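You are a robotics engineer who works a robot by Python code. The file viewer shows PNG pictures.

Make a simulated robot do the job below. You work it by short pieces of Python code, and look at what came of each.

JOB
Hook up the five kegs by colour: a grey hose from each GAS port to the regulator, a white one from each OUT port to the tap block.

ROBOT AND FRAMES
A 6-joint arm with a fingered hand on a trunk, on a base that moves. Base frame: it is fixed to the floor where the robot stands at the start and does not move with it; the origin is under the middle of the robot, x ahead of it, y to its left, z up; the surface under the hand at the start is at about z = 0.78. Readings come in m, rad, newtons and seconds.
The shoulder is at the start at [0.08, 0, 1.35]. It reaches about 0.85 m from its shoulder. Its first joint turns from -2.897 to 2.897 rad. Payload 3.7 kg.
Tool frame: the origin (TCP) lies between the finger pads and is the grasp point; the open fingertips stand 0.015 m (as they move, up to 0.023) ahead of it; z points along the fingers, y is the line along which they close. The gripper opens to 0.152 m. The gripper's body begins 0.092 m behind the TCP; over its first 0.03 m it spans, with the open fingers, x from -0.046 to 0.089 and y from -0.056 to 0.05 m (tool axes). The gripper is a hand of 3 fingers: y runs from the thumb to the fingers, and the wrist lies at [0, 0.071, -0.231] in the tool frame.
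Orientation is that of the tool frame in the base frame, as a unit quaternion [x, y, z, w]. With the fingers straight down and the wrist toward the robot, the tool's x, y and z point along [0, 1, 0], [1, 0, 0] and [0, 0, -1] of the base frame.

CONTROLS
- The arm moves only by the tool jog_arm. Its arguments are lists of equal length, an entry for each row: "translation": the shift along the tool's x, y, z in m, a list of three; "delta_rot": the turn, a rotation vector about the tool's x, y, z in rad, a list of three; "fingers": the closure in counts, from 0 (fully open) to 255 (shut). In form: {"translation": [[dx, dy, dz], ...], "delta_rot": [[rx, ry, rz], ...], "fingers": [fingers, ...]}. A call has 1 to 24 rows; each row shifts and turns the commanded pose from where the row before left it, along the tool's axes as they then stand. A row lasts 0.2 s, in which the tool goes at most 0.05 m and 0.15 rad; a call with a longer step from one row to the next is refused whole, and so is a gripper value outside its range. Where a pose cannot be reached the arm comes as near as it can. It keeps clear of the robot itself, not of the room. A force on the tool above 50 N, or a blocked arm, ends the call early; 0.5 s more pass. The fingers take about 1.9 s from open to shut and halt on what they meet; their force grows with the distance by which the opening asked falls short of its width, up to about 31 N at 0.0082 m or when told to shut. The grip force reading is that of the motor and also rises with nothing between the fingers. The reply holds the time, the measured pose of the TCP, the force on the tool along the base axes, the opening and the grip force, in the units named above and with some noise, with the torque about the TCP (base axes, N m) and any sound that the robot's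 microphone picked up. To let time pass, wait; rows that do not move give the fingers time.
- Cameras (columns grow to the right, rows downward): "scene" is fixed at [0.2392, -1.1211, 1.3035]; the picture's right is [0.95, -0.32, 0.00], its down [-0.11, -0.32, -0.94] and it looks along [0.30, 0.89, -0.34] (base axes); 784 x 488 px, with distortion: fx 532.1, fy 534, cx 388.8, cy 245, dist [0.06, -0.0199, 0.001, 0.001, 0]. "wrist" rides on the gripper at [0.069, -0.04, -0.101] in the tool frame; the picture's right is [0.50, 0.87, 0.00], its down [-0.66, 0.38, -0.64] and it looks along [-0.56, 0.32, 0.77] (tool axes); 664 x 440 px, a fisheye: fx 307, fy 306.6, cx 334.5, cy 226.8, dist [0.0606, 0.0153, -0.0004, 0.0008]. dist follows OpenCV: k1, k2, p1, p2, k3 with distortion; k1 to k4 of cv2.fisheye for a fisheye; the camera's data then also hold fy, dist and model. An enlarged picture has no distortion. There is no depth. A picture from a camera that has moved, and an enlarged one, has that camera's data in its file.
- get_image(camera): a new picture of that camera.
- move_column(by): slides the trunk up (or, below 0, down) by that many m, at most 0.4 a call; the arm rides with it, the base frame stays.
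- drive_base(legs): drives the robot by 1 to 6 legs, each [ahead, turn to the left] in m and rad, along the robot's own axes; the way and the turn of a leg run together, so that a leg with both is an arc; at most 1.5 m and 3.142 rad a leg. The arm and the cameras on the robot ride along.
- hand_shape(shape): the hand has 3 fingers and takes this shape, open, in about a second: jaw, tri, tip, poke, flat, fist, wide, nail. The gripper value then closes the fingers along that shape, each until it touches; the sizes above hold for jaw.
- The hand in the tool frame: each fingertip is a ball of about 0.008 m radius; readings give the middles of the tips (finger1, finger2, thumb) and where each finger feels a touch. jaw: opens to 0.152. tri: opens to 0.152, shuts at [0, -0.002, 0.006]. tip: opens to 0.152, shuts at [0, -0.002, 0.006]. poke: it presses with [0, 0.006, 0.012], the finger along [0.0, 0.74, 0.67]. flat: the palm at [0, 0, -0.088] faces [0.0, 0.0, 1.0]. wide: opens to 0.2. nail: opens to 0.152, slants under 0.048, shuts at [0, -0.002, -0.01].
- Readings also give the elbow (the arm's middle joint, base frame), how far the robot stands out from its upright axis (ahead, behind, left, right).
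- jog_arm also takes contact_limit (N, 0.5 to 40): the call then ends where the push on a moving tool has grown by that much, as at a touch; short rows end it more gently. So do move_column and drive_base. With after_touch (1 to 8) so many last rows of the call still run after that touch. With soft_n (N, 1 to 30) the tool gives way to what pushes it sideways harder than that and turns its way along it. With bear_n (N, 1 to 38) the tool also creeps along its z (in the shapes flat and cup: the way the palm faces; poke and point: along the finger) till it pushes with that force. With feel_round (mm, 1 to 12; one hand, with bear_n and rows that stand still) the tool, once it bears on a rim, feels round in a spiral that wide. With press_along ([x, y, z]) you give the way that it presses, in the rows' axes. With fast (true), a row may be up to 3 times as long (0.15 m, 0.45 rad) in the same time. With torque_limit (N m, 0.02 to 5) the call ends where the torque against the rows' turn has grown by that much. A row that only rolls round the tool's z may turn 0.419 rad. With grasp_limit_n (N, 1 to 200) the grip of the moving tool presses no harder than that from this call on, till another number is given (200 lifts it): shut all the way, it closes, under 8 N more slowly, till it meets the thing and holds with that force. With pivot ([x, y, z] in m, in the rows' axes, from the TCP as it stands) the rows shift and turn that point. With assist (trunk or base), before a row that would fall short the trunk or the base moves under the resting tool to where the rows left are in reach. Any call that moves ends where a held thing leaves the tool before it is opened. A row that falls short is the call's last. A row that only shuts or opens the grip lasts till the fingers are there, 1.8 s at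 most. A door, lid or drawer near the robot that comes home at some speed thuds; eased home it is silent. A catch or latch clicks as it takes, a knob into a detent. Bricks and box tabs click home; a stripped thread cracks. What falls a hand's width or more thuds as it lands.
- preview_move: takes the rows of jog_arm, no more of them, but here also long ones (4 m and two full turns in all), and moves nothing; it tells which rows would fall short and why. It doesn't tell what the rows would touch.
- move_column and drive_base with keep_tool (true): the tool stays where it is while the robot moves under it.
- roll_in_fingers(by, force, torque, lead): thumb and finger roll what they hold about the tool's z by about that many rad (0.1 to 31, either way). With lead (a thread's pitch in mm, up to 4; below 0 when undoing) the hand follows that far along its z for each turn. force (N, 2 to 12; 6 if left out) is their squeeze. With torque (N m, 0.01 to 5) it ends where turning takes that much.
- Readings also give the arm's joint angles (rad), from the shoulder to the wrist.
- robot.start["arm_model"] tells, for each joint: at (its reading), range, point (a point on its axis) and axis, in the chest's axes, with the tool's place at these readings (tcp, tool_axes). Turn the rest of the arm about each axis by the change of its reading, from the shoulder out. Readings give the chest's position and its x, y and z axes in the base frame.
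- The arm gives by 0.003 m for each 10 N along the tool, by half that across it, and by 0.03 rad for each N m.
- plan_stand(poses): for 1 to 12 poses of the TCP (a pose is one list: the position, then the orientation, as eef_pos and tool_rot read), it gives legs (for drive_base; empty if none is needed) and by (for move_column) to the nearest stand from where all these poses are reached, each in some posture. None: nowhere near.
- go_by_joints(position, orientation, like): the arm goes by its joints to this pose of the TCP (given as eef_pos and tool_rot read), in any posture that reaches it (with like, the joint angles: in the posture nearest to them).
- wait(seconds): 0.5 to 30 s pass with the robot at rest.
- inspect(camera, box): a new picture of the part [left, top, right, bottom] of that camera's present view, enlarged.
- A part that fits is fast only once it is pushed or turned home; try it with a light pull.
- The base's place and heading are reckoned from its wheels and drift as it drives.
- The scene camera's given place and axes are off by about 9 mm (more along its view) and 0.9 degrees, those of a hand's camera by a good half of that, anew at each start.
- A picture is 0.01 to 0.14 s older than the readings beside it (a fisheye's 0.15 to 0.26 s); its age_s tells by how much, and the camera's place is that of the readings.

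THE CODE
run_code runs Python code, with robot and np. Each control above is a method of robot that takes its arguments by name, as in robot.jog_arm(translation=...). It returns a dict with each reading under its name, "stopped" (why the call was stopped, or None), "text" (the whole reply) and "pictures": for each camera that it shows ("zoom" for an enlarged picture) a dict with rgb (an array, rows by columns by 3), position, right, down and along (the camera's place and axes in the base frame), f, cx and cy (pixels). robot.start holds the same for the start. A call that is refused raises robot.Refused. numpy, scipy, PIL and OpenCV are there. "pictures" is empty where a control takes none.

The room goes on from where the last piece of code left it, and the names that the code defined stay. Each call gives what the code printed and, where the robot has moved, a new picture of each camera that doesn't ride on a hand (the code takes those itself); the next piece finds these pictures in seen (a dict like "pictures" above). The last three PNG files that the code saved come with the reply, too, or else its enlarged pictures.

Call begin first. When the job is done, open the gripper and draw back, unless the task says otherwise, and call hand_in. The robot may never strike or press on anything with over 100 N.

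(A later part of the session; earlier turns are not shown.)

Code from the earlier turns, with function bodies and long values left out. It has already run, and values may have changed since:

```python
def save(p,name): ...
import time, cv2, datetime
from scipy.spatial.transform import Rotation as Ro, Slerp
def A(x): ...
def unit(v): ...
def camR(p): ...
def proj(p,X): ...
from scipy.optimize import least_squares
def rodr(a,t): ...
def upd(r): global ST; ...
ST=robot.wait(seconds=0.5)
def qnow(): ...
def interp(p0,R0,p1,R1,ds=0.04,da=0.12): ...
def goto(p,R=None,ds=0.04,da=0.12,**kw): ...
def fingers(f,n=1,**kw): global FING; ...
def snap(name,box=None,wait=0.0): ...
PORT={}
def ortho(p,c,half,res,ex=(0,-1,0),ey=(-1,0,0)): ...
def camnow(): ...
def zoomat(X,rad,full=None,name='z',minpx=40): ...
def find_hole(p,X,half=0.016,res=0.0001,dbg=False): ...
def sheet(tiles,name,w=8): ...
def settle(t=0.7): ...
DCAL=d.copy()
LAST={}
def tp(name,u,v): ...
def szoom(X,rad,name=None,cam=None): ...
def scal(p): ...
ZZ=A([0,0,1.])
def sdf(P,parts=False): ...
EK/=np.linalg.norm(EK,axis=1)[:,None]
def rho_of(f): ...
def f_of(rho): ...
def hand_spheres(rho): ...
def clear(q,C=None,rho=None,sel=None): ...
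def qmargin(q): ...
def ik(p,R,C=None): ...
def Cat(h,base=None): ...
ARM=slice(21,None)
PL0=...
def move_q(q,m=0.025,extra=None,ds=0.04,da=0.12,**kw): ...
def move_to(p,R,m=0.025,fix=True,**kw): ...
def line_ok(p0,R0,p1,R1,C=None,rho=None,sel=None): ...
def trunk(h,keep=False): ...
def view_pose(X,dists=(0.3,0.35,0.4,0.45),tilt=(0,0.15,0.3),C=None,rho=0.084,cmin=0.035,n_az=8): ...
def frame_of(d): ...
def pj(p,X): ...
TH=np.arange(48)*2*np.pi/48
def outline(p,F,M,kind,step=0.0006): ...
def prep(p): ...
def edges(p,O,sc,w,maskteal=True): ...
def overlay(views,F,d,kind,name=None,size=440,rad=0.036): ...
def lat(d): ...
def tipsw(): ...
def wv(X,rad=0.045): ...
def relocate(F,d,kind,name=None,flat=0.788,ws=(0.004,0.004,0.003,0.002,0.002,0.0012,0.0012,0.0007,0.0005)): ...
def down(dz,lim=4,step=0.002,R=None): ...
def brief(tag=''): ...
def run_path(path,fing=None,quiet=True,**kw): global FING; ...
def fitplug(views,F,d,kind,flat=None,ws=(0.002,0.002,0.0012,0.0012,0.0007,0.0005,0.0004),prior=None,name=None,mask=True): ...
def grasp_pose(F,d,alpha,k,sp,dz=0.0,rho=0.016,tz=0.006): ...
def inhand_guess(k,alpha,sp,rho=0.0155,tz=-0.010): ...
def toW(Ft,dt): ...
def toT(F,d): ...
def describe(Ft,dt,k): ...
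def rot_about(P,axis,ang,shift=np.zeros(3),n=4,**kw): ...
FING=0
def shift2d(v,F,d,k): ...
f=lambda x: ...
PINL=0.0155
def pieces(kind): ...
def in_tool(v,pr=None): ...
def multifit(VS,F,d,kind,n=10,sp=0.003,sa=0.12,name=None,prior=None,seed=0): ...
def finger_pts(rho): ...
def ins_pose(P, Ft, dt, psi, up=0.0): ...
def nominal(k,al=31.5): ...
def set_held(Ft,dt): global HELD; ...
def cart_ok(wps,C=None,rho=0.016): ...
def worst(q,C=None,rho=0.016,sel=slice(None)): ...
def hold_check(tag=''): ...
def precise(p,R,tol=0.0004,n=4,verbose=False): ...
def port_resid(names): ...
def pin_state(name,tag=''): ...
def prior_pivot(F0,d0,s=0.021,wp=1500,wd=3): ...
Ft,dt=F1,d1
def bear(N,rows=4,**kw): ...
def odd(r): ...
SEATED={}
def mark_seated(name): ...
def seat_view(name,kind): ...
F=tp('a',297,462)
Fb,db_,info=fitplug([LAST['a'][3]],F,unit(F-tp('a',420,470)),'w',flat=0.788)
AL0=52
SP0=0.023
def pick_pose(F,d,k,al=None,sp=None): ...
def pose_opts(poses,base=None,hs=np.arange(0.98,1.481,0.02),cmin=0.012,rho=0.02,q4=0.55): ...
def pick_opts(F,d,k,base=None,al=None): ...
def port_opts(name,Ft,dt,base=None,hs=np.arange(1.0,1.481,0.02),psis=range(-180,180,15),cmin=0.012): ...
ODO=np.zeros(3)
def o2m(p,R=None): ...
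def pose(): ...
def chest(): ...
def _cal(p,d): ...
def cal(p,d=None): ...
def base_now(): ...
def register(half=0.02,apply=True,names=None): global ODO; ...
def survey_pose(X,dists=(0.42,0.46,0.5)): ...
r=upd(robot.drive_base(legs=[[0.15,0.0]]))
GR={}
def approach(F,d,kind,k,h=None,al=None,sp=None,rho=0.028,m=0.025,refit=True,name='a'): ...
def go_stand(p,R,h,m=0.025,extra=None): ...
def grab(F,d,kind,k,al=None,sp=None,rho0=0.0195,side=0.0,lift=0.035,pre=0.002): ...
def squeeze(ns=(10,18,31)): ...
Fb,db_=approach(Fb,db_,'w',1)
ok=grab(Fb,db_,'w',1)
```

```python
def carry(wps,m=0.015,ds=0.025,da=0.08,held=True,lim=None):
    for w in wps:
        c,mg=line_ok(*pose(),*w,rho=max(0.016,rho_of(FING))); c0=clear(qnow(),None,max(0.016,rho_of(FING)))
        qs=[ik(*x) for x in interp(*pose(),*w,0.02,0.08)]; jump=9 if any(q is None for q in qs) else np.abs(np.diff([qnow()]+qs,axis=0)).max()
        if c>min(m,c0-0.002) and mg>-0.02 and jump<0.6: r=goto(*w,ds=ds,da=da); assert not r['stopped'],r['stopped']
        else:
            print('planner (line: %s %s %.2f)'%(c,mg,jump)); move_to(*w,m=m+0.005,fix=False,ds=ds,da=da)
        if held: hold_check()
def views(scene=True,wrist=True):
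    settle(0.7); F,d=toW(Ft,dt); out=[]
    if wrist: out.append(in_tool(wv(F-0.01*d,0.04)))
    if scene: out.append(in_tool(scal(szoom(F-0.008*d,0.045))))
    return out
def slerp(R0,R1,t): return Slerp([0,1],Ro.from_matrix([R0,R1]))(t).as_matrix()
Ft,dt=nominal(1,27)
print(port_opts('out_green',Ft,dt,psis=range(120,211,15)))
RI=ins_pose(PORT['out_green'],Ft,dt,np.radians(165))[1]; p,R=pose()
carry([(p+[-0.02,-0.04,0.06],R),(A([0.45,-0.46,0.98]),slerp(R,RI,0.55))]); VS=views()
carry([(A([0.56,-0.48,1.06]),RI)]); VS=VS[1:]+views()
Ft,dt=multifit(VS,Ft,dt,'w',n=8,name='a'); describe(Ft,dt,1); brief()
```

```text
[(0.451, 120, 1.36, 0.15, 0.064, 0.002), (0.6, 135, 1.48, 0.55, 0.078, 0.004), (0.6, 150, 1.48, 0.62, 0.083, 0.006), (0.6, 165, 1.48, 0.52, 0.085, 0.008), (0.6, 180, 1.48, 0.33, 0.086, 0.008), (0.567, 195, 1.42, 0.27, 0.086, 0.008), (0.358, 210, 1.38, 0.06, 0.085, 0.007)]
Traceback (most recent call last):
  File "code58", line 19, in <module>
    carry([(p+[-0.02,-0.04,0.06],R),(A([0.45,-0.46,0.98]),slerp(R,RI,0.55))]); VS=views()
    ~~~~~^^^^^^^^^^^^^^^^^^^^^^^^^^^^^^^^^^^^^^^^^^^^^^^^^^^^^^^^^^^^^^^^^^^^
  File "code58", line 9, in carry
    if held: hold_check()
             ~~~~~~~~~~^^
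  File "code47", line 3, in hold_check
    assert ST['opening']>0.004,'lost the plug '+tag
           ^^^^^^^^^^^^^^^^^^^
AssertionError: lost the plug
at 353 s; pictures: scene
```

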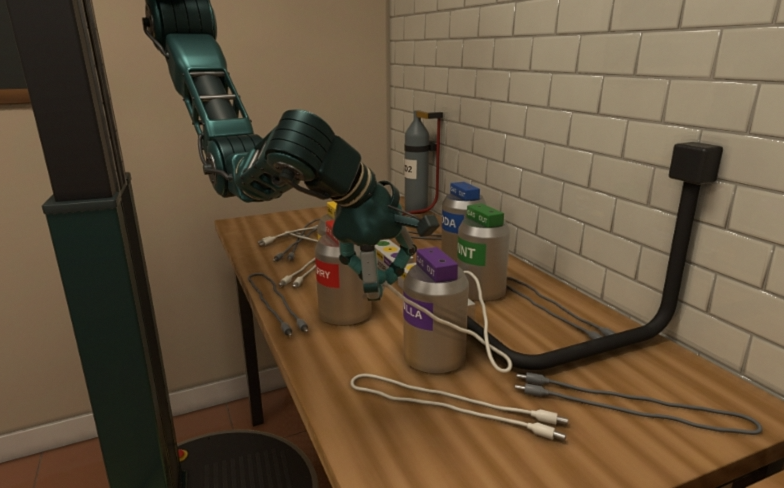

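```python
brief(); VS=views(); overlay(VS,Ft,dt,'w','a',rad=0.045); brief()
```

```text
F [-0.6, -0.3, -1.0] open 0.001 grip 13.8 rho [15.9  8.3 12.4] tz [ -7.5 -20.5  -6.7] h [205.5 221.3 210.1] touch [[10, 1, -1], None, [4, -10, -1]]
 F [-0.12, -0.2, -0.4] open 0.0017 grip 14.4 rho [15.   4.3 12.4] tz [ -8.1 -17.1  -6.7] h [205.9 217.6 209.5] touch [[11, 1, -1], [9, -7, -12], [4, -10, -1]]
at 354 s; pictures: scene, a.png
```

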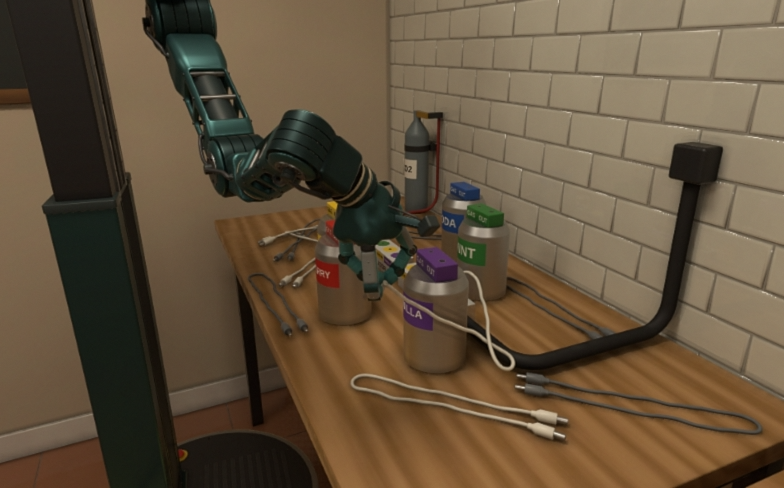

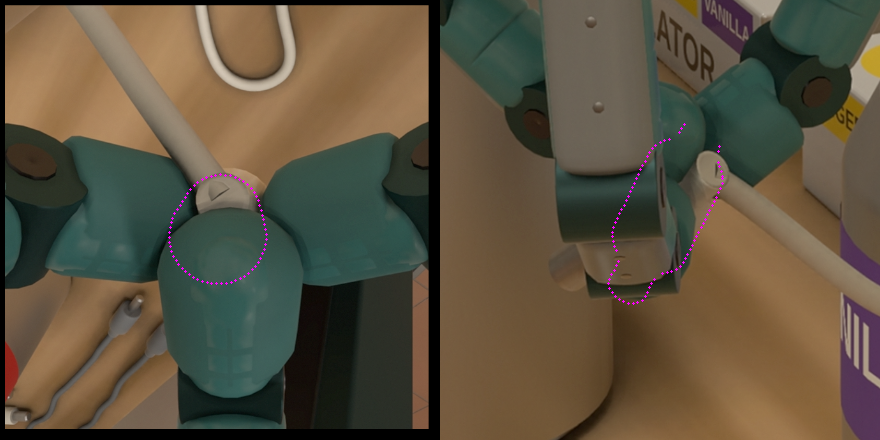

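```python
g=GR['g']; p,R=pose(); tgt=g[0]+[-0.02,-0.005,0]
wps=[(tgt+[0,-0.03,0.10],g[1]),(tgt+[0,0,0.025],g[1])]; print(cart_ok(wps))
carry(wps,held=False); brief(); down(0.025,2.5,0.002); brief(); fingers(f_of(0.028),2,grasp_limit_n=5); goto(pose()[0]+[0,0,0.05]); settle()
Fb,db_=relocate(Fb+[-0.02,-0.005,0],db_,'w','a'); save(camnow(),'b.png')
```

```text
[(np.float64(0.0466), np.float64(0.08)), (np.float64(0.0256), np.float64(0.197))]
 F [0.3, -0.1, -0.8] open 0.0 grip 13.8 rho [15.7  7.3 13.8] tz [ -7.2 -17.7  -6.2] h [35.9 44.4 35.3] touch [[10, 2, -2], None, [4, -10, 0]]
STOP: stopped in row 13: the force on the tool changed by as much as was asked; the commanded po
 F [0.7, -0.4, -0.7] open 0.0 grip 18.5 rho [11.9  9.9  9.5] tz [ -7.8 -21.4  -8.1] h [15.  22.8 15.7] touch [[7, 1, -2], None, [3, -5, -3]]
plug [ 0.4338 -0.3203  0.788 ] [0.0125 0.9999 0.    ] [(36, 51, 158)] moved [0.0019 0.0034 0.    ]
at 364 s; pictures: scene, a.png, b.png
```

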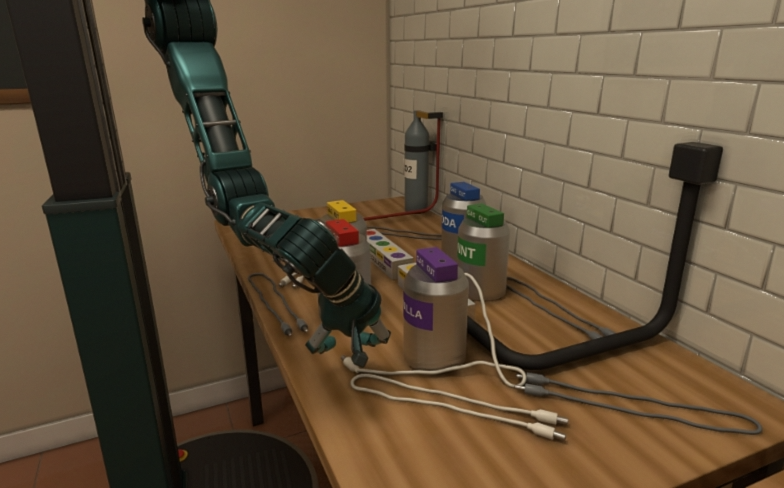

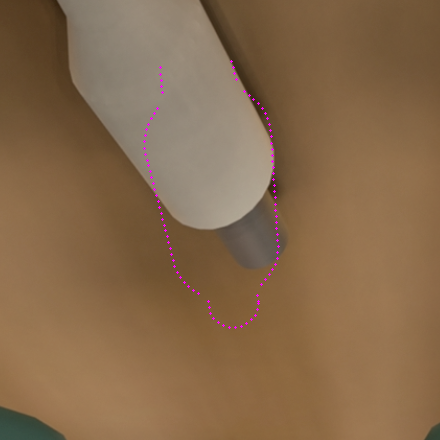

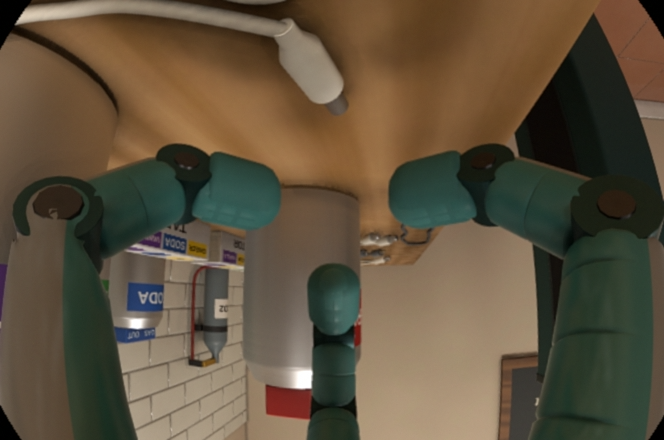

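```python
def plugness(im):
    f=im.astype(np.float32)+3; s=(f[...,0]-f[...,2])/(f[...,0]+f[...,2]); m=np.clip((0.33-s)/0.17,0,1)
    m[(f[...,1]-f[...,0])/f.sum(2)>0.06]=0.2; m[im.sum(2)<25]=0.2; return m
def search_flat(v,F,d,kind,half=0.03,dang=np.pi,nbest=1):
    res=0.0005; c=A([F[0],F[1],0.788]); im,G=ortho(v,c,half+0.05,res); m=plugness(im); N=m.shape[0]; a0=np.arctan2(d[1],d[0]); out=[]
    for a in a0+np.arange(-dang,dang+1e-6,np.radians(5)):
        dd=A([np.cos(a),np.sin(a),0]); M=frame_of(dd); T=np.zeros((201,201),np.uint8); T2=T.copy()
        for i,pc in enumerate(pieces(kind)):
            L=np.concatenate([np.c_[r*np.cos(TH),r*np.sin(TH),np.full(48,-s)] for s,r in pc]); X=c+L@M.T; o=v['position']; X=o+(X-o)*((0.788-o[2])/(X[:,2]-o[2]))[:,None]
            uv=np.c_[100-(X[:,1]-c[1])/res,100-(X[:,0]-c[0])/res]; cv2.fillConvexPoly(T if i else T2,cv2.convexHull(np.round(uv).astype(np.int32)),1)
        Al=T|T2; ring=cv2.dilate(Al,np.ones((9,9),np.uint8))-Al; W=T.astype(np.float32)+0.5*(T2&~T); K=W/W.sum()-ring.astype(np.float32)/ring.sum()
        sc=cv2.matchTemplate(m,K.astype(np.float32),cv2.TM_CCORR)
        for j in range(nbest):
            _,mx,_,(u,w)=cv2.minMaxLoc(sc); out.append((mx,c+A([-(w+100-(N-1)/2)*res,-(u+100-(N-1)/2)*res,0]),dd)); cv2.circle(sc,(u,w),25,-1,-1)
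    out.sort(key=lambda o:-o[0]); best=[]
    for o in out:
        if all(np.linalg.norm(o[1]-0.012*o[2]-b[1]+0.012*b[2])>0.013 for b in best): best.append(o)
        if len(best)==nbest: break
    return best
def find_flat(F,d,kind,half=0.03,dang=1.2,name=None):
    v=wv(A(F)-0.01*A(d),half+0.035); sc,F1,d1=search_flat(v,F,d,kind,half,dang)[0]
    v=wv(F1-0.01*d1,0.04); F2,d2,info=fitplug([v],F1,d1,kind,flat=0.788,name=name); print('found',round(sc,2),F2,d2,info); return F2,d2
Fb,db_=find_flat(Fb,db_,'w',name='a')
print([pick_opts(Fb,db_,k) for k in range(3)])
```

```text
found 0.84 [ 0.4328 -0.3374  0.788 ] [-0.2862  0.9582  0.    ] [(165, 192, 195)]
[[], [(0.174, 1.28, 0.08, 0.016), (0.222, 1.3, 0.13, 0.016)], []]
at 364 s; pictures: a.png
```

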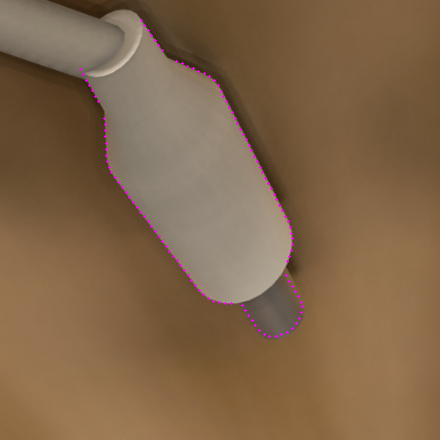

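```python
SP0=0.0195
def top_rho(k):
    t=A(ST['fingertips']); return t[k]@EK[k]
def held():
    t=ST.get('touch'); return t is not None and sum(x is not None for x in t)>=2
def hold_check(tag=''): assert held(),'lost the plug '+tag
def squeeze(k,ns=(8,11,14,18,22),stop=0.0095):
    for n in ns:
        fingers(255,3,grasp_limit_n=n); settle(0.8); brief('sq%d'%n); GR['N']=n
        if not held(): return False
        if top_rho(k)<stop: break
    return True
Fb,db_=approach(Fb,db_,'w',1,refit=False); ok=grab(Fb,db_,'w',1); print(ok)
if ok: describe(*GR['flat'],1); squeeze(1)
save(snap('x',[220,120,450,340]),'b.png')
```

```text
trunk 1.3 [(0.226, 1.3, 0.13, 0.016)]
STOP: stopped in row 17: the force on the tool changed by as much as was asked; the commanded po
down F [-0.6, 0.3, 0.8] open 0.0227 grip 0.1 rho [19.8 19.9 19.8] tz [ -9.4 -10.1 -10. ] h [11.7 30.5 12. ] touch [[41, 19, -9], None, None]
   off along -1.6 lat 1.1 z 1.3
shut F [-0.87, -0.53, 3.91] open 0.0147 grip 5.3 rho [17.2 10.2 15.4] tz [-10.3 -11.5  -9.9] h [12.1 24.5 12.4] touch [[12, 2, -4], [-4, 3, -4], [5, -12, -5]]
lift F [0.22, 0.15, -0.38] open 0.0135 grip 3.4 rho [17.2 10.4 15.4] tz [-10.3 -11.2  -9.9] h [45.2 57.8 45.6] touch [[12, 1, -4], None, [5, -11, -5]]
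True
alpha 52.1 side -0.0  sp 19.5  axis offset from pinch (u,v,z) mm [-2.6  0.4  3.3]
sq8 F [0.16, 0.15, -0.27] open 0.0136 grip 3.4 rho [17.2 10.6 15.6] tz [-10.3 -12.   -9.3] h [45.2 58.5 45. ] touch [[11, 2, -3], None, [5, -10, -5]]
sq11 F [-0.34, -0.23, -0.26] open 0.0137 grip 5.3 rho [17.2  8.1 16.2] tz [-10.3 -12.5  -9.5] h [45.2 57.3 45.1] touch [[13, 2, -3], None, [5, -11, -4]]
at 382 s; pictures: scene, b.png
```

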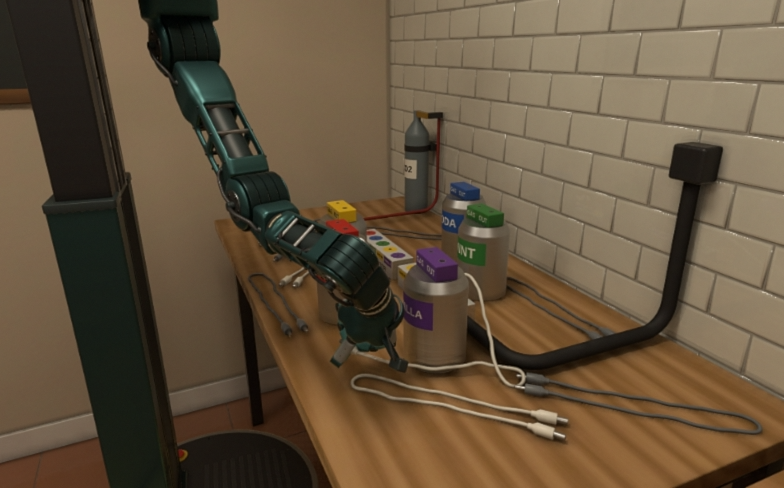

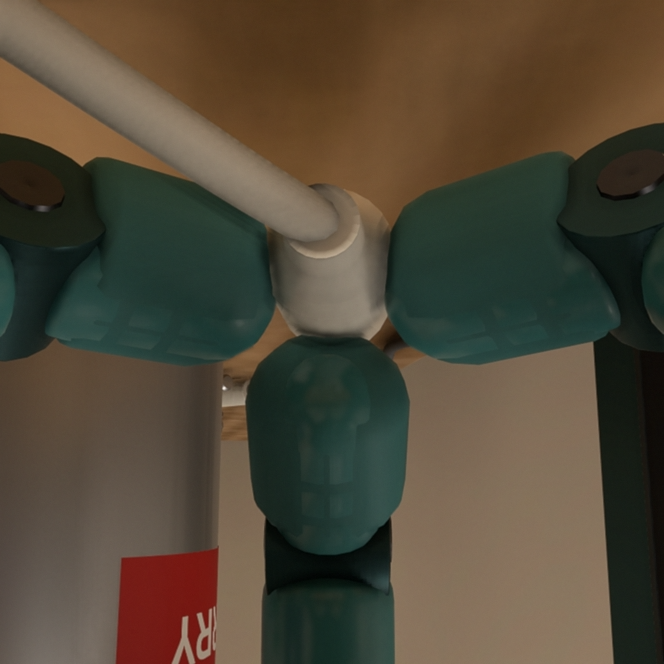

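```python
tl=[]
for n in (14,18,23,31):
    fingers(255,3,grasp_limit_n=n); settle(1.0); brief('sq%d'%n); tl.append(cv2.resize(snap('x',[270,160,400,290])['rgb'],(330,330)))
    if not held() or top_rho(1)<0.003: break
sheet(tl,'a.png',4)
```

```text
sq14 F [0.45, -0.03, -0.06] open 0.0126 grip 10.1 rho [15.8  6.3 16.2] tz [-10.8 -14.5  -9.5] h [46.2 57.8 45.1] touch [[12, 2, -4], [0, -2, -8], [4, -11, -5]]
sq18 F [0.01, -0.02, 0.09] open 0.012 grip 12.2 rho [15.8  6.3 16.2] tz [-10.8 -14.5  -9.5] h [46.2 57.8 45.1] touch [[13, 2, -4], [1, 0, -7], [4, -11, -4]]
sq23 F [0.16, 0.14, -0.16] open 0.0109 grip 15.9 rho [15.8  4.7 16.4] tz [-10.8 -14.8 -10. ] h [46.2 57.  45. ] touch [[12, 2, -3], [2, -1, -7], [4, -11, -4]]
sq31 F [-0.11, 0.09, -0.31] open 0.0105 grip 21.5 rho [15.8  4.7 14.7] tz [-10.8 -14.8 -10.3] h [46.2 57.  45.8] touch [[12, 2, -3], [2, -1, -7], [5, -10, -4]]
at 390 s; pictures: scene, a.png
```

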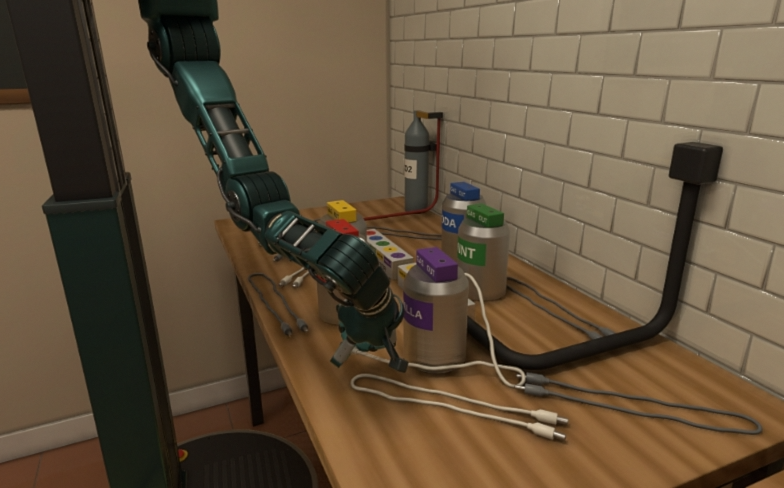

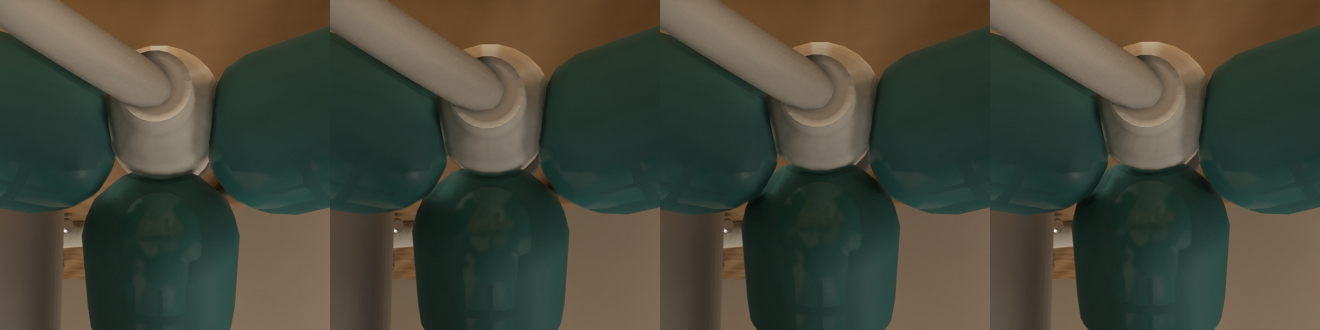

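```python
def putback(shift=(0,0,0)):
    p,R=pose(); goto(p+A(shift)+[0,0,-(tipsw()[:,2].min()-0.78-0.028)],ds=0.01); down(0.025,2.5,0.002); fingers(f_of(0.026),2,grasp_limit_n=5); goto(pose()[0]+[0,0,0.05]); settle(0.5)
putback((0,0.01,0)); Fb,db_=find_flat(Fb+[0,0.01,0],db_,'w'); SP0=0.024
def est_alpha(k,kind,al0):
    # wrist-only estimate, pivoting about the pinch
    best=None; v=in_tool(wv(pose()[0],0.04))
    for al in np.arange(al0-20,al0+11,6):
        F0,d0=inhand_guess(k,np.radians(al),0.026,0.0157,-0.0107); F0=F0+(A([0,0,1.])*np.sin(np.radians(al))-EK[k]*np.cos(np.radians(al)))*np.interp(al,[30,52],[0,0.004])
        F1,d1,info=fitplug([v],F0,d0,kind,prior=lambda F,d:np.r_[((F-F0)@d0)*1500,(d-d0)*1.0],ws=(0.002,0.0015,0.001,0.0007,0.0005))
        if best is None or info[0][0]>best[2][0][0]: best=(F1,d1,info,v)
    return best
ok=grab(Fb,db_,'w',1); print(ok); tl=[]
if ok:
    describe(*GR['flat'],1)
    for n in (7,9,11):
        fingers(255,3,grasp_limit_n=n); settle(1.0); brief('sq%d'%n); F1,d1,info,v=est_alpha(1,'w',42); print(info,end=' '); describe(F1,d1,1); tl+=overlay([v],F1,d1,'w',size=330,rad=0.025)
        if not held() or top_rho(1)<0.008: break
    sheet(tl,'a.png',3)
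```

```text
STOP: stopped in row 8: the force on the tool changed by as much as was asked; the commanded pos
found 0.84 [ 0.4336 -0.3293  0.788 ] [-0.3489  0.9371  0.    ] [(157, 170, 173)]
STOP: stopped in row 17: the force on the tool changed by as much as was asked; the commanded po
down F [0.1, 0.4, 0.6] open 0.0235 grip 0.1 rho [19.8 19.9 20.2] tz [ -9.9 -10.1  -9.3] h [10.2 28.8 10. ] touch [[41, 18, -9], None, None]
   off along 1.6 lat 0.7 z -0.4
shut F [-0.4, -0.34, 4.31] open 0.0146 grip 5.6 rho [16.1 10.6 17.5] tz [-10.7 -12.4  -9.8] h [12.8 25.5 11.2] touch [[12, 0, -3], [-4, 1, -5], [5, -11, -3]]
lift F [-0.15, 0.0, -0.18] open 0.0149 grip 2.8 rho [16.1 10.1 17.5] tz [-10.7 -11.   -9.8] h [44.8 56.2 43.5] touch [[12, 1, -3], None, [5, -12, -3]]
True
alpha 51.9 side 0.3  sp 23.6  axis offset from pinch (u,v,z) mm [-2.5 -0.5  3.2]
sq7 F [0.32, 0.22, -0.1] open 0.0149 grip 3.5 rho [16.1 10.1 17.5] tz [-10.7 -11.   -9.8] h [44.8 56.2 43.5] touch [[12, 1, -3], None, [4, -12, -3]]
[(53, 64, 107)] alpha 29.3 side 0.1  sp 25.9  axis offset from pinch (u,v,z) mm [-0.6  0.1  0.3]
sq9 F [0.03, 0.07, -0.33] open 0.0147 grip 3.9 rho [16.1 10.1 17.5] tz [-10.7 -11.1  -9.8] h [44.8 56.3 43.5] touch [[11, 1, -3], None, [5, -11, -3]]
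[(49, 63, 107)] alpha 29.3 side -0.1  sp 25.9  axis offset from pinch (u,v,z) mm [-0.6  0.1  0.3]
sq11 F [0.12, -0.15, -0.33] open 0.0137 grip 5.1 rho [16.1  8.3 17.5] tz [-10.7 -11.8  -9.8] h [44.8 55.7 43.5] touch [[10, 0, -2], None, [5, -12, -3]]
[(44, 59, 105)] alpha 35.7 side 0.4  sp 25.9  axis offset from pinch (u,v,z) mm [-1.4  0.4  1. ]
at 414 s; pictures: scene, a.png
```

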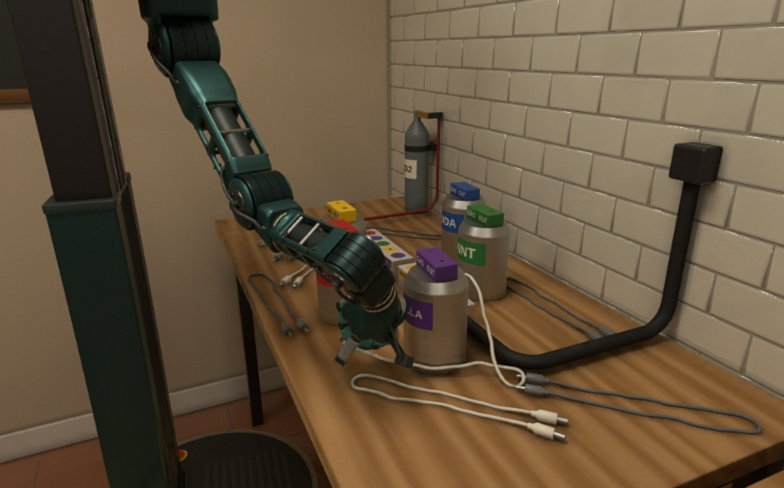

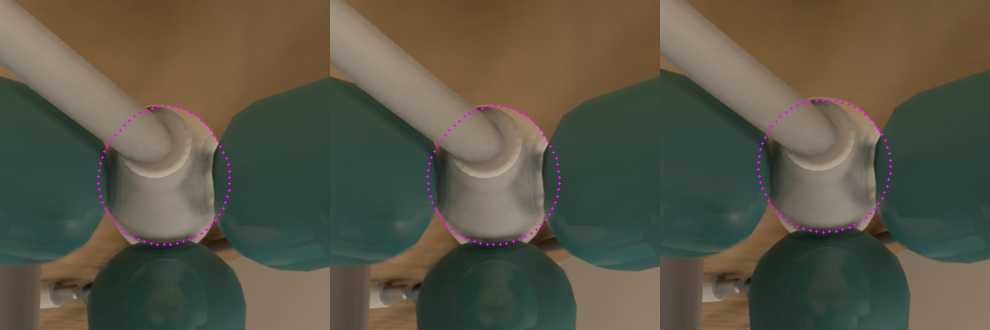

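```python
p,R=pose(); ax_=unit(np.cross(db_,-ZZ)); Rn=rodr(ZZ,np.radians(5))@rodr(ax_,np.radians(42))@R; pn=A([0.43,-0.38,0.85]); print(line_ok(p,R,pn,Rn,rho=0.016))
carry([(pn,Rn)]); Ft,dt=inhand_guess(1,np.radians(44),0.025,0.0165,-0.0107); Ft=Ft+0.003*A([0,0,0.7])-0.002*EK[1]
VS=views(); brief(); Ft,dt=multifit(VS,Ft,dt,'w',n=6); describe(Ft,dt,1); tl=overlay(VS,Ft,dt,'w',size=330)
for n in (14,18):
    fingers(255,3,grasp_limit_n=n); settle(1.0); brief('sq%d'%n); VS=views(); Ft,dt=multifit(VS,Ft,dt,'w',n=4,sp=0.002); describe(Ft,dt,1); tl+=overlay(VS,Ft,dt,'w',size=330)
    if top_rho(1)<0.005: break
sheet(tl,'a.png',2)
```

```text
(np.float64(0.012), np.float64(0.15))
 F [-0.32, -0.18, -0.21] open 0.0135 grip 4.7 rho [16.1  8.3 17.5] tz [-10.7 -11.8  -9.8] h [82.  82.  81.3] touch [[11, 1, -2], None, [6, -12, -3]]
  fit 98 [-0.0049  0.0042  0.009 ] [-0.5617  0.4523  0.6928] [(40, 44, 106), (58, 80, 138)]
  fit 95 [-0.0107  0.0047  0.0132] [-0.6727  0.3255  0.6645] [(22, 47, 111), (73, 91, 115)]
  fit 91 [-0.0058  0.0058  0.0108] [-0.6636  0.3417  0.6654] [(14, 20, 104), (77, 89, 118)]
alpha 45.8 side -6.4  sp 24.1  axis offset from pinch (u,v,z) mm [-2.4  1.   2.6]
sq14 F [-0.07, 0.2, -0.32] open 0.0133 grip 6.4 rho [16.1  7.7 17.5] tz [-10.7 -13.9  -9.8] h [82.  84.1 81.3] touch [[11, 1, -3], None, [5, -12, -3]]
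  fit 99 [-0.0046  0.0045  0.0092] [-0.5516  0.4647  0.6927] [(39, 44, 103), (60, 82, 138)]
  fit 99 [-0.0047  0.0044  0.0091] [-0.5574  0.4579  0.6926] [(41, 44, 104), (58, 83, 137)]
  fit 97 [-0.0082  0.0055  0.0122] [-0.6615  0.3454  0.6657] [(23, 35, 109), (74, 91, 118)]
alpha 45.7 side -7.3  sp 24.2  axis offset from pinch (u,v,z) mm [-2.4  0.9  2.7]
sq18 F [0.01, -0.02, -0.17] open 0.0134 grip 8.0 rho [16.1  6.5 17.5] tz [-10.7 -13.9  -9.8] h [82.  84.2 81.3] touch [[10, 2, -2], None, [5, -12, -2]]
  fit 95 [-0.0046  0.0046  0.0092] [-0.5507  0.4635  0.6942] [(36, 43, 104), (59, 79, 139)]
  fit 93 [-0.0051  0.0043  0.0094] [-0.5673  0.4482  0.6909] [(37, 41, 106), (56, 76, 138)]
  fit 86 [-0.0056  0.0061  0.0109] [-0.6571  0.3492  0.668 ] [(10, 17, 105), (76, 91, 120)]
alpha 45.6 side -7.2  sp 24.2  axis offset from pinch (u,v,z) mm [-2.4  0.9  2.6]
at 423 s; pictures: scene, a.png
```

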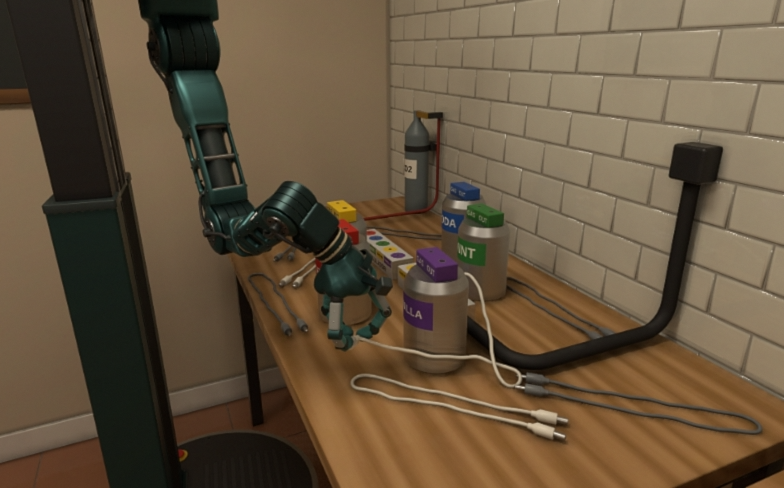

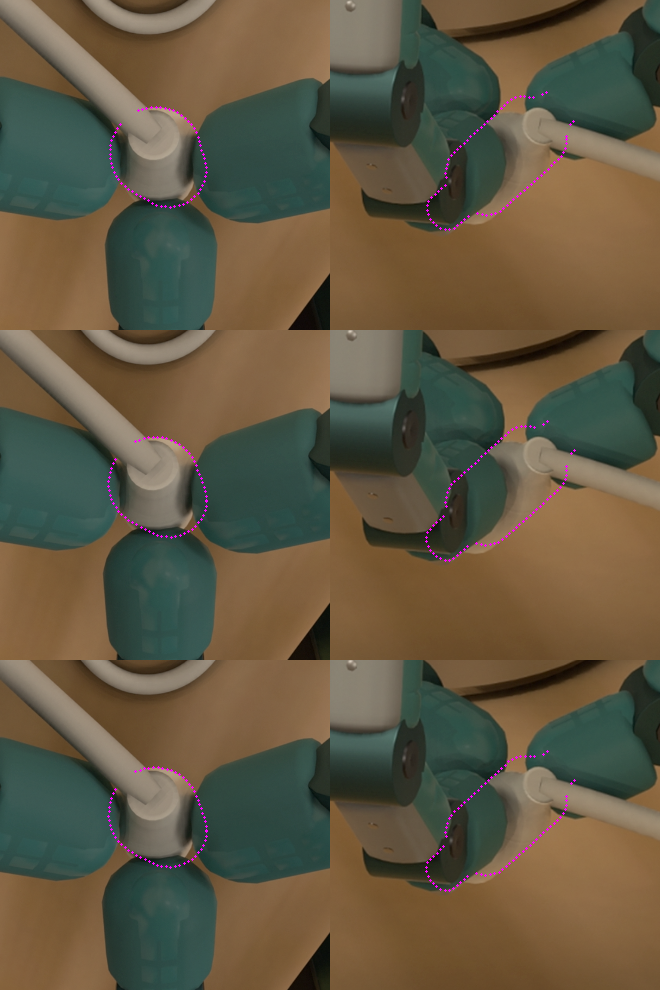

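```python
fingers(255,3,grasp_limit_n=7); settle(0.5); brief('7N')
def pinch_axis(k):
    p,R=pose(); return R@np.cross([0,0,1],EK[k])   # turning the hand by + about this moves tool z toward the top finger
Ft,dt=inhand_guess(1,np.radians(45),0.0245,0.0165,-0.0105); Ft=Ft+0.0026*A([0,0,1])-0.0024*EK[1]
p,R=pose(); psi=np.arctan2((R@EK[1])[1],(R@EK[1])[0]); print(np.degrees(psi))
for ps in (psi,psi+0.3,psi+0.6,psi+0.9):
    g=ins_pose(A([0.42,-0.37,0.78]),Ft,dt,ps,PINL+0.015); print(np.degrees(ps),line_ok(p,R,*g,rho=0.016),pose_opts([g],hs=[1.3,1.2,1.4]))
```

```text
7N F [0.16, 0.04, -0.31] open 0.0139 grip 3.1 rho [15.9  9.7 17.5] tz [ -9.  -12.8  -9.8] h [80.3 82.9 81.3] touch [[12, 2, -3], None, [6, -12, -3]]
115.55637180523509
115.55637180523509 (np.float64(0.0172), np.float64(0.293)) [(0.6, 1.3, 0.6, 0.068), (0.532, 1.2, 0.27, 0.044), (0.6, 1.4, 0.66, 0.068)]
132.74510565915978 (np.float64(0.0172), np.float64(0.293)) [(0.6, 1.3, 0.57, 0.073), (0.566, 1.2, 0.39, 0.044), (0.6, 1.4, 0.7, 0.073)]
149.93383951308448 (np.float64(0.0173), np.float64(0.231)) [(0.53, 1.3, 0.23, 0.073), (0.429, 1.2, 0.13, 0.056), (0.6, 1.4, 0.36, 0.073)]
167.12257336700918 (np.float64(0.0173), np.float64(-0.04)) [(0.448, 1.4, 0.15, 0.074)]
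at 424 s; pictures: scene
```

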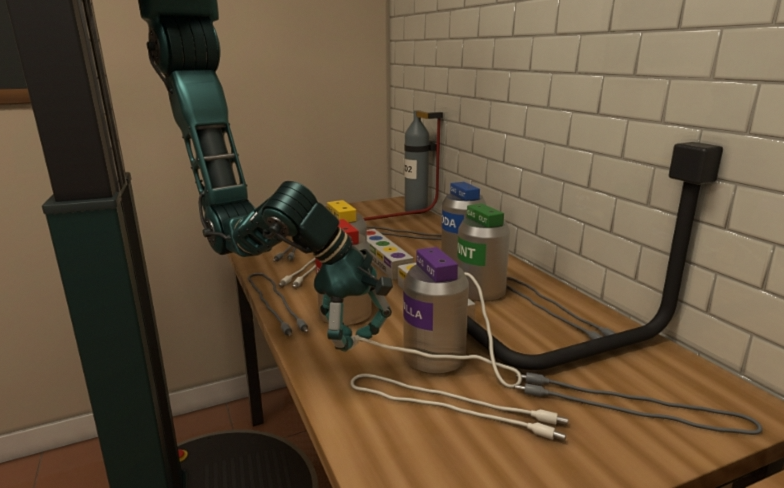

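```python
g=ins_pose(A([0.42,-0.34,0.78]),Ft,dt,np.radians(135),PINL+0.012); carry([g]); settle(0.5); brief('up')
def sv(tl,size=330):
    F,d=toW(Ft,dt); tl+=overlay([scal(szoom(F,0.05))],F,d,'w',size=size,rad=0.045)
tl=[]; sv(tl)
down(0.02,2,0.001); settle(0.5); brief('touch'); F,d=toW(Ft,dt); print(F+PINL*d); sv(tl)
hv=A([np.cos(np.radians(135)),np.sin(np.radians(135)),0])
for i in range(3):
    p,R=pose(); P=p+R@(-EK[1]*0.0097+A([0,0,-0.003]))
    r=rot_about(P,pinch_axis(1),np.radians(10),shift=hv*0.002,n=4,bear_n=2); brief('piv'); sv(tl)
sheet(tl,'a.png',5); print(pose()[1][:,2])
```

```text
planner (line: 0.0142 0.293 0.14)
up F [0.45, 0.0, -0.56] open 0.0138 grip 3.5 rho [16.6  9.7 17.5] tz [-10.3 -12.8  -9.8] h [51.6 40.8 51.9] touch [[11, 0, -3], None, [5, -13, -3]]
STOP: stopped in row 12: the force on the tool changed by as much as was asked; the commanded po
touch F [0.15, 0.32, 0.13] open 0.014 grip 3.2 rho [16.6  9.7 17.5] tz [-10.3 -12.8  -9.8] h [43.6 32.8 43.9] touch [[10, 2, -3], None, [3, -11, -6]]
[ 0.4204 -0.3408  0.7837]
piv F [-0.1, 0.3, 1.8] open 0.014 grip 3.0 rho [16.6  9.7 17.5] tz [-10.3 -12.8  -9.8] h [41.5 33.2 41.6] touch [[11, 1, -3], None, [3, -11, -6]]
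piv F [1.0, -0.5, 1.8] open 0.0141 grip 3.0 rho [16.6  9.7 17.5] tz [-10.3 -12.8  -9.8] h [41.7 36.4 41.6] touch [[11, 1, -4], None, [4, -12, -5]]
piv F [0.7, -0.6, 2.5] open 0.0138 grip 4.4 rho [16.6  9.7 17.5] tz [-10.3 -12.8  -9.8] h [41.7 39.5 41.5] touch [[12, 1, -4], None, [2, -11, -7]]
[ 0.1849 -0.1822 -0.9657]
at 435 s; pictures: scene, a.png
```

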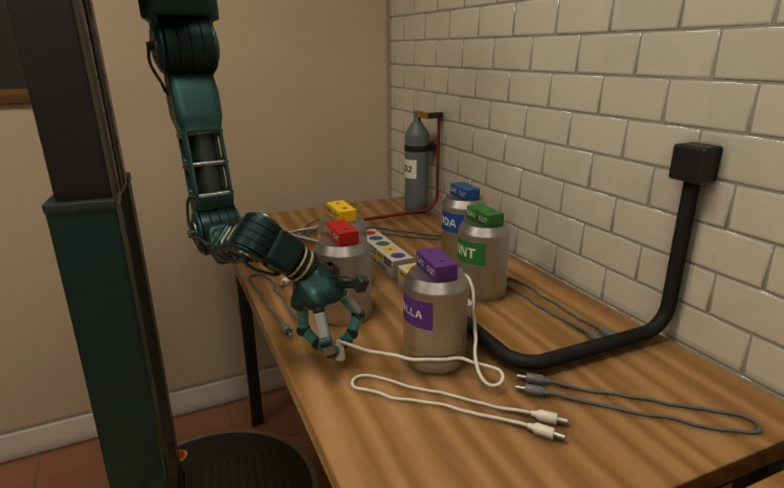

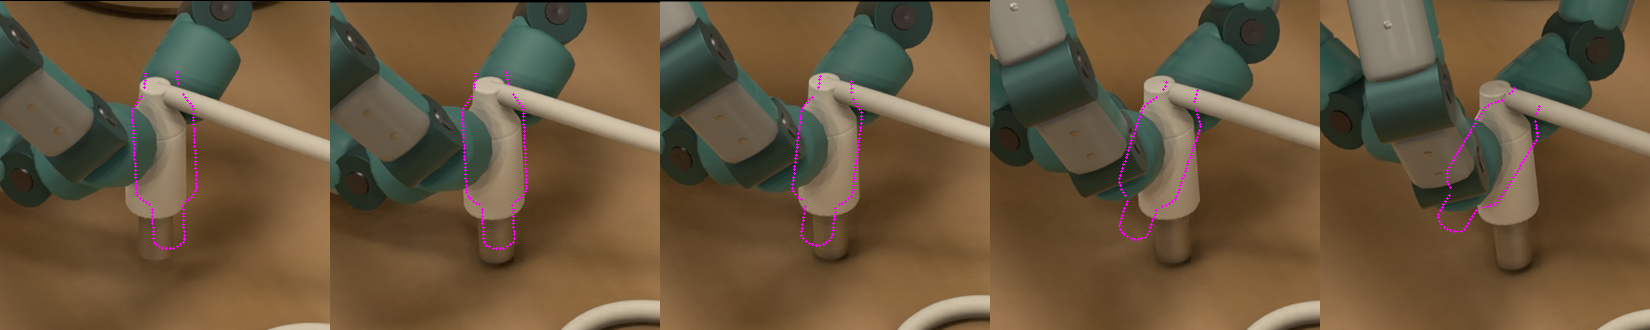

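```python
for n in (12,18,24):
    fingers(255,3,grasp_limit_n=n); settle(0.6); brief('sq%d'%n)
p,R=pose(); P=p+R@(-EK[1]*0.0097+A([0,0,-0.003])); Ft,dt=toT(A([P[0],P[1],0.78+PINL]),-ZZ)
goto(p+[0,0,0.03],ds=0.005); VS=views(); brief('lift'); Ft,dt=multifit(VS,Ft,dt,'w',n=6,name='a'); describe(Ft,dt,1)
```

```text
sq12 F [-0.54, -0.51, 0.68] open 0.0137 grip 5.6 rho [16.6  7.9 16.8] tz [-10.3 -12.7 -10.8] h [41.8 40.  42.4] touch [[11, 2, -4], None, [3, -11, -7]]
sq18 F [-0.47, -0.31, 0.76] open 0.0127 grip 8.8 rho [16.6  5.8 16.8] tz [-10.3 -14.1 -10.8] h [41.9 42.  42.5] touch [[10, 1, -4], None, [4, -13, -6]]
sq24 F [-0.36, -0.2, 0.85] open 0.0124 grip 11.0 rho [16.6  3.6 16.8] tz [-10.3 -15.5 -10.8] h [41.9 43.9 42.5] touch [[12, 0, -3], None, [4, -12, -5]]
lift F [0.08, 0.0, -0.45] open 0.0124 grip 10.6 rho [16.6  3.6 16.8] tz [-10.3 -15.5 -10.8] h [70.5 72.5 71.1] touch [[10, 2, -2], None, [5, -12, -5]]
  fit 134 [ 0.0022 -0.0016  0.0164] [-0.1724  0.0739  0.9822] [(25, 40, 101), (109, 129, 175)]
  fit 134 [ 0.0026 -0.0014  0.0162] [-0.1654  0.0792  0.983 ] [(24, 33, 100), (110, 136, 175)]
  fit 131 [ 0.0017 -0.0016  0.0166] [-0.1589  0.0917  0.983 ] [(30, 37, 101), (101, 146, 176)]
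alpha 10.7 side 1.3  sp 27.5  axis offset from pinch (u,v,z) mm [ 0.3 -0.4 -0. ]
at 443 s; pictures: scene, a.png
```

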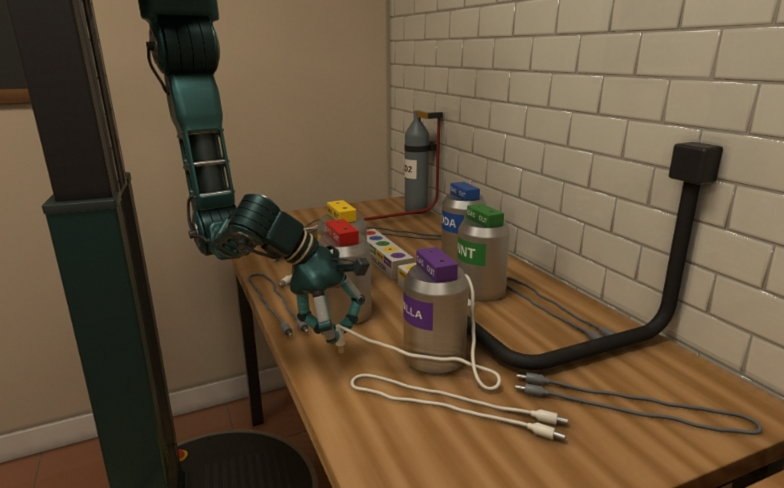

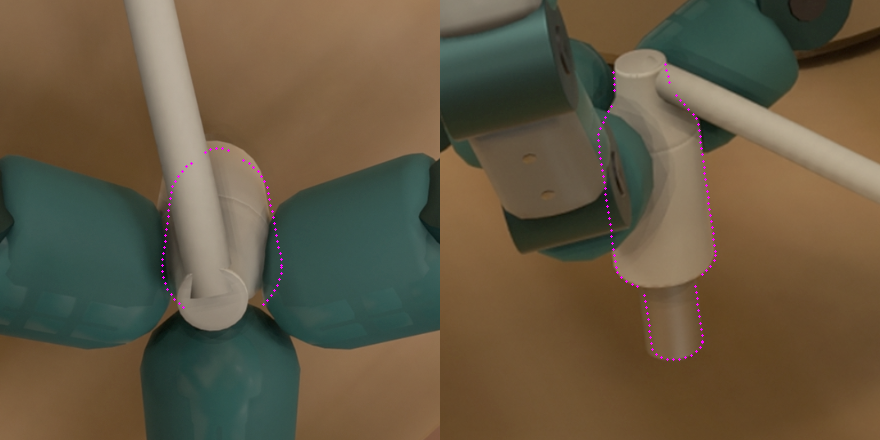

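```python
def fit2(views,F,d,kind,ws=(0.003,0.002,0.0015,0.001,0.0007,0.0005),prior=None,sig=0.0012):
    F=A(F).copy(); M=frame_of(d); vs=[dict(prep(v)) for v in views]; free=[i for i,v in enumerate(vs) if np.linalg.norm(v['position']-F)>0.5]; sh=np.zeros((len(vs),2))
    for w in ws:
        data=[]
        for p in vs:
            O,sc=outline(p,F,M,kind); t,ok=edges(p,O,sc,w); data.append((p,O[ok],t[ok],sc))
        def ap(x):
            Mn=M@Ro.from_rotvec([x[3],x[4],0]).as_matrix(); return F+x[:3]-M[:,2]*0.01+Mn[:,2]*0.01,Mn
        fs=max(0.12,w*250)
        def res(x):
            Fn,Mn=ap(x); r=[]; e=[x[:3]*100,x[3:5]*1.5]
            for i,(p,O,t,sc) in enumerate(data):
                s2=x[5+2*free.index(i):7+2*free.index(i)] if i in free else np.zeros(2)
                if i in free: e.append((sh[i]+s2)/sig*0.45)
                if len(O): r.append((((pj(p,Fn+O[:,:3]@Mn.T)+s2*sc-O[:,3:5])*O[:,5:7]).sum(1)-t)/sc*1000)
            r=[np.sign(a)*fs*np.sqrt(np.log1p((a/fs)**2)) for a in r]
            if prior is not None: e.append(prior(Fn,Mn[:,2]))
            return np.concatenate(r+e)
        s=least_squares(res,np.zeros(5+2*len(free)),x_scale=[.001,.001,.001,.05,.05]+[.001]*2*len(free),max_nfev=20); F,M=ap(s.x)
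        for j,i in enumerate(free):
            s2=s.x[5+2*j:7+2*j]; sh[i]+=s2; vs[i]['cx']+=s2[0]*data[i][3]; vs[i]['cy']+=s2[1]*data[i][3]
    info=[]
    for p in vs:
        O,sc=outline(p,F,M,kind); t,ok=edges(p,O,sc,0.0005); info.append((int((ok&(np.abs(t)/sc<0.00025)).sum()),int(ok.sum()),len(O)))
    return F,M[:,2],info,vs,sh[free]
def multifit(VS,F,d,kind,n=8,sp=0.0025,sa=0.1,name=None,prior=None,seed=0,size=400):
    rg=np.random.default_rng(seed); out=[]
    for i in range(n):
        d0=unit(d+(rg.normal(size=3)*sa if i else 0)); F0=F+(rg.normal(size=3)*sp*0.6 if i else 0)+0.021*(d0-d)
        try: F1,d1,info,vs,sh=fit2(VS,F0,d0,kind,prior=prior)
        except Exception as e: print('fit fail',e); continue
        out.append((sum(a[0] for a in info)-2*((sh*1000)**2).sum(),F1,d1,info,vs,sh))
    out.sort(key=lambda o:-o[0])
    for o in out[:2]: print('  fit %.0f'%o[0],'tip',np.round((o[1]+PINL*o[2])*1000,1),o[2],o[3],np.round(o[5]*1000,1).tolist())
    if name: overlay(out[0][4],out[0][1],out[0][2],kind,name,size=size)
    return out[0][1],out[0][2]
Ft,dt=multifit(VS,Ft,dt,'w',n=5); describe(Ft,dt,1)
def ins_pose(P,Ft,dt,psi,up=0.0,k=None):
    # psi: world heading of the third finger
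    u=EK[GR['k'] if k is None else k]; b=unit(u-dt*(u@dt)); h=A([np.cos(psi),np.sin(psi),0])
    R=np.stack([-ZZ,h,np.cross(-ZZ,h)],1)@np.stack([dt,b,np.cross(dt,b)],1).T
    return A(P)+up*ZZ-R@Ft,R
for o in port_opts('out_green',Ft,dt,psis=range(90,211,15)): print(o)
```

```text
fit 142 tip [ 0.7 -1.4 32. ] [-0.1504  0.0971  0.9838] [(46, 54, 99), (102, 146, 177)] [[-1.8, -0.0]]
  fit 136 tip [ 0.6 -1.7 32. ] [-0.1693  0.0839  0.982 ] [(45, 51, 98), (98, 145, 174)] [[-1.9, 0.0]]
alpha 10.3 side -0.5  sp 27.6  axis offset from pinch (u,v,z) mm [-0.9  1.1  0.2]
(0.443, 90, 1.48, 0.14, 0.093, 0.015)
(0.451, 120, 1.48, 0.15, 0.094, 0.015)
(0.6, 135, 1.48, 0.46, 0.094, 0.015)
(0.6, 150, 1.48, 0.39, 0.094, 0.015)
(0.6, 165, 1.46, 0.33, 0.094, 0.015)
(0.586, 180, 1.42, 0.29, 0.094, 0.015)
(0.42, 195, 1.38, 0.12, 0.094, 0.015)
at 443 s; pictures: none, as the robot has not moved
```

```python
def carry(wps,m=0.015,ds=0.025,da=0.08,hold=True,lim=4.0):
    kw={} if lim is None else dict(contact_limit=lim)
    for w in wps:
        w=(A(w[0]),w[1]); rho=max(0.016,rho_of(FING))
        c,mg=line_ok(*pose(),*w,rho=rho); c0=min(clear(qnow(),None,rho),clear(ik(*w),None,rho) if ik(*w) is not None else 1)
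        qs=[ik(*x) for x in interp(*pose(),*w,0.02,0.08)]; jump=9 if any(q is None for q in qs) else np.abs(np.diff([qnow()]+qs,axis=0)).max()
        if c>min(m,c0-0.004) and c0>-0.005 and mg>-0.02 and jump<0.6: r=goto(*w,ds=ds,da=da,**kw); assert not r['stopped'],r['stopped']
        else:
            print('planner (line: %s %s %.2f)'%(c,mg,jump)); assert c0>-0.005; move_to(*w,m=m+0.005,fix=False,ds=ds,da=da,**kw)
        if hold: hold_check()
t0=time.time(); ts=ST['time']; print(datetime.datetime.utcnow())
PSI=np.radians(150); g=ins_pose(PORT['out_green'],Ft,dt,PSI); RI=g[1]
carry([((0.44,-0.43,0.93),RI)]); trunk(1.44,keep=True)
carry([((0.56,-0.5,1.03),RI),((0.68,-0.44,1.06),RI),((0.79,-0.3,1.07),RI),(g[0]+[0,0,0.05],RI)]); brief()
VS=views(); Ft,dt=multifit(VS,Ft,dt,'w',n=5,name='a'); describe(Ft,dt,1); port_resid(['out_green','gas_green']); save(camnow(),'b.png')
print(time.time()-t0,ST['time']-ts)
```

```text
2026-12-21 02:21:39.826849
planner (line: 0.043 -0.084 0.08)
Traceback (most recent call last):
  File "code70", line 14, in <module>
    carry([((0.44,-0.43,0.93),RI)]); trunk(1.44,keep=True)
    ~~~~~^^^^^^^^^^^^^^^^^^^^^^^^^^
  File "code70", line 10, in carry
    print('planner (line: %s %s %.2f)'%(c,mg,jump)); assert c0>-0.005; move_to(*w,m=m+0.005,fix=False,ds=ds,da=da,**kw)
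                                                                       ~~~~~~~^^^^^^^^^^^^^^^^^^^^^^^^^^^^^^^^^^^^^^^^^
  File "code20", line 50, in move_to
    q=ik(p,R); assert q is not None and qmargin(q)>-0.03,('no ik',q)
                      ^^^^^^^^^^^^^^^^^^^^^^^^^^^^^^^^^^
AssertionError: ('no ik', array([ 1.3234,  0.6034,  1.53  ,  0.9279, -2.0307,  1.7187]))
at 443 s; pictures: none, as the robot has not moved
```

```python
def via(pos,R0,C=None,rho=0.016,qref=None,cmin=0.03):
    # feasible orientation near R0 at a via point
    best=None; rg=np.random.default_rng(1)
    for i in range(250):
        w=np.zeros(3) if i==0 else rg.normal(size=3)*A([0.25,0.25,0.4]); R=Ro.from_rotvec(w).as_matrix()@R0; q=ik(A(pos),R,C)
        if q is None: continue
        m=qmargin(q)
        if m<0.02: continue
        cost=np.linalg.norm(w)+4*max(0,0.2-m)+(0 if qref is None else 0.1*np.abs(q-qref).max())
        if (best is None or cost<best[0]) and clear(q,C,rho)>cmin: best=(cost,R)
        if best and best[0]<0.15: break
    assert best is not None,('no via',pos)
    return A(pos),best[1]
def carry_via(pts,goal,**kw):
    p0,R0=pose(); P=[p0]+[A(x) for x in pts]+[goal[0]]; L=np.cumsum([np.linalg.norm(b-a) for a,b in zip(P[:-1],P[1:])])
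    for x,l in zip(P[1:-1],L): carry([via(x,slerp(R0,goal[1],min(1,1.6*l/L[-1])),qref=qnow())],**kw)
    carry([goal],**kw)
t0=time.time(); ts=ST['time']
trunk(1.44,keep=True); brief()
carry_via([(0.45,-0.44,0.93),(0.56,-0.5,1.03),(0.68,-0.44,1.06),(0.79,-0.3,1.07)],(g[0]+[0,0,0.05],RI)); brief()
VS=views(); Ft,dt=multifit(VS,Ft,dt,'w',n=5,name='a'); describe(Ft,dt,1); port_resid(['out_green','gas_green']); save(camnow(),'b.png')
print(time.time()-t0,ST['time']-ts)
```

```text
F [0.8, 0.8, -0.4] open 0.0124 grip 11.1 rho [16.6  3.6 16.8] tz [-10.3 -15.5 -10.8] h [68.5 70.5 69.1] touch [[12, 1, -4], None, [4, -12, -5]]
 F [-0.3, 0.8, -0.2] open 0.0089 grip 10.7 rho [14.4  2.6 16.8] tz [ -8.8 -16.  -10.8] h [271.3 276.8 273.7] touch [[11, 1, -2], None, [4, -12, -3]]
  fit 65 tip [-2.1  1.  30. ] [-0.2256  0.1755  0.9583] [(46, 54, 92), (32, 47, 193)] [[-2.4, -0.9]]
  fit 60 tip [ 7.3 -0.7 31.6] [0.131  0.1011 0.9862] [(39, 47, 142), (22, 32, 198)] [[0.6, 0.4]]
alpha 16.5 side -2.2  sp 25.5  axis offset from pinch (u,v,z) mm [-1.8  0.8  0.5]
{}
76.82237076759338 36.10000000000002
at 479 s; pictures: scene, a.png, b.png
```

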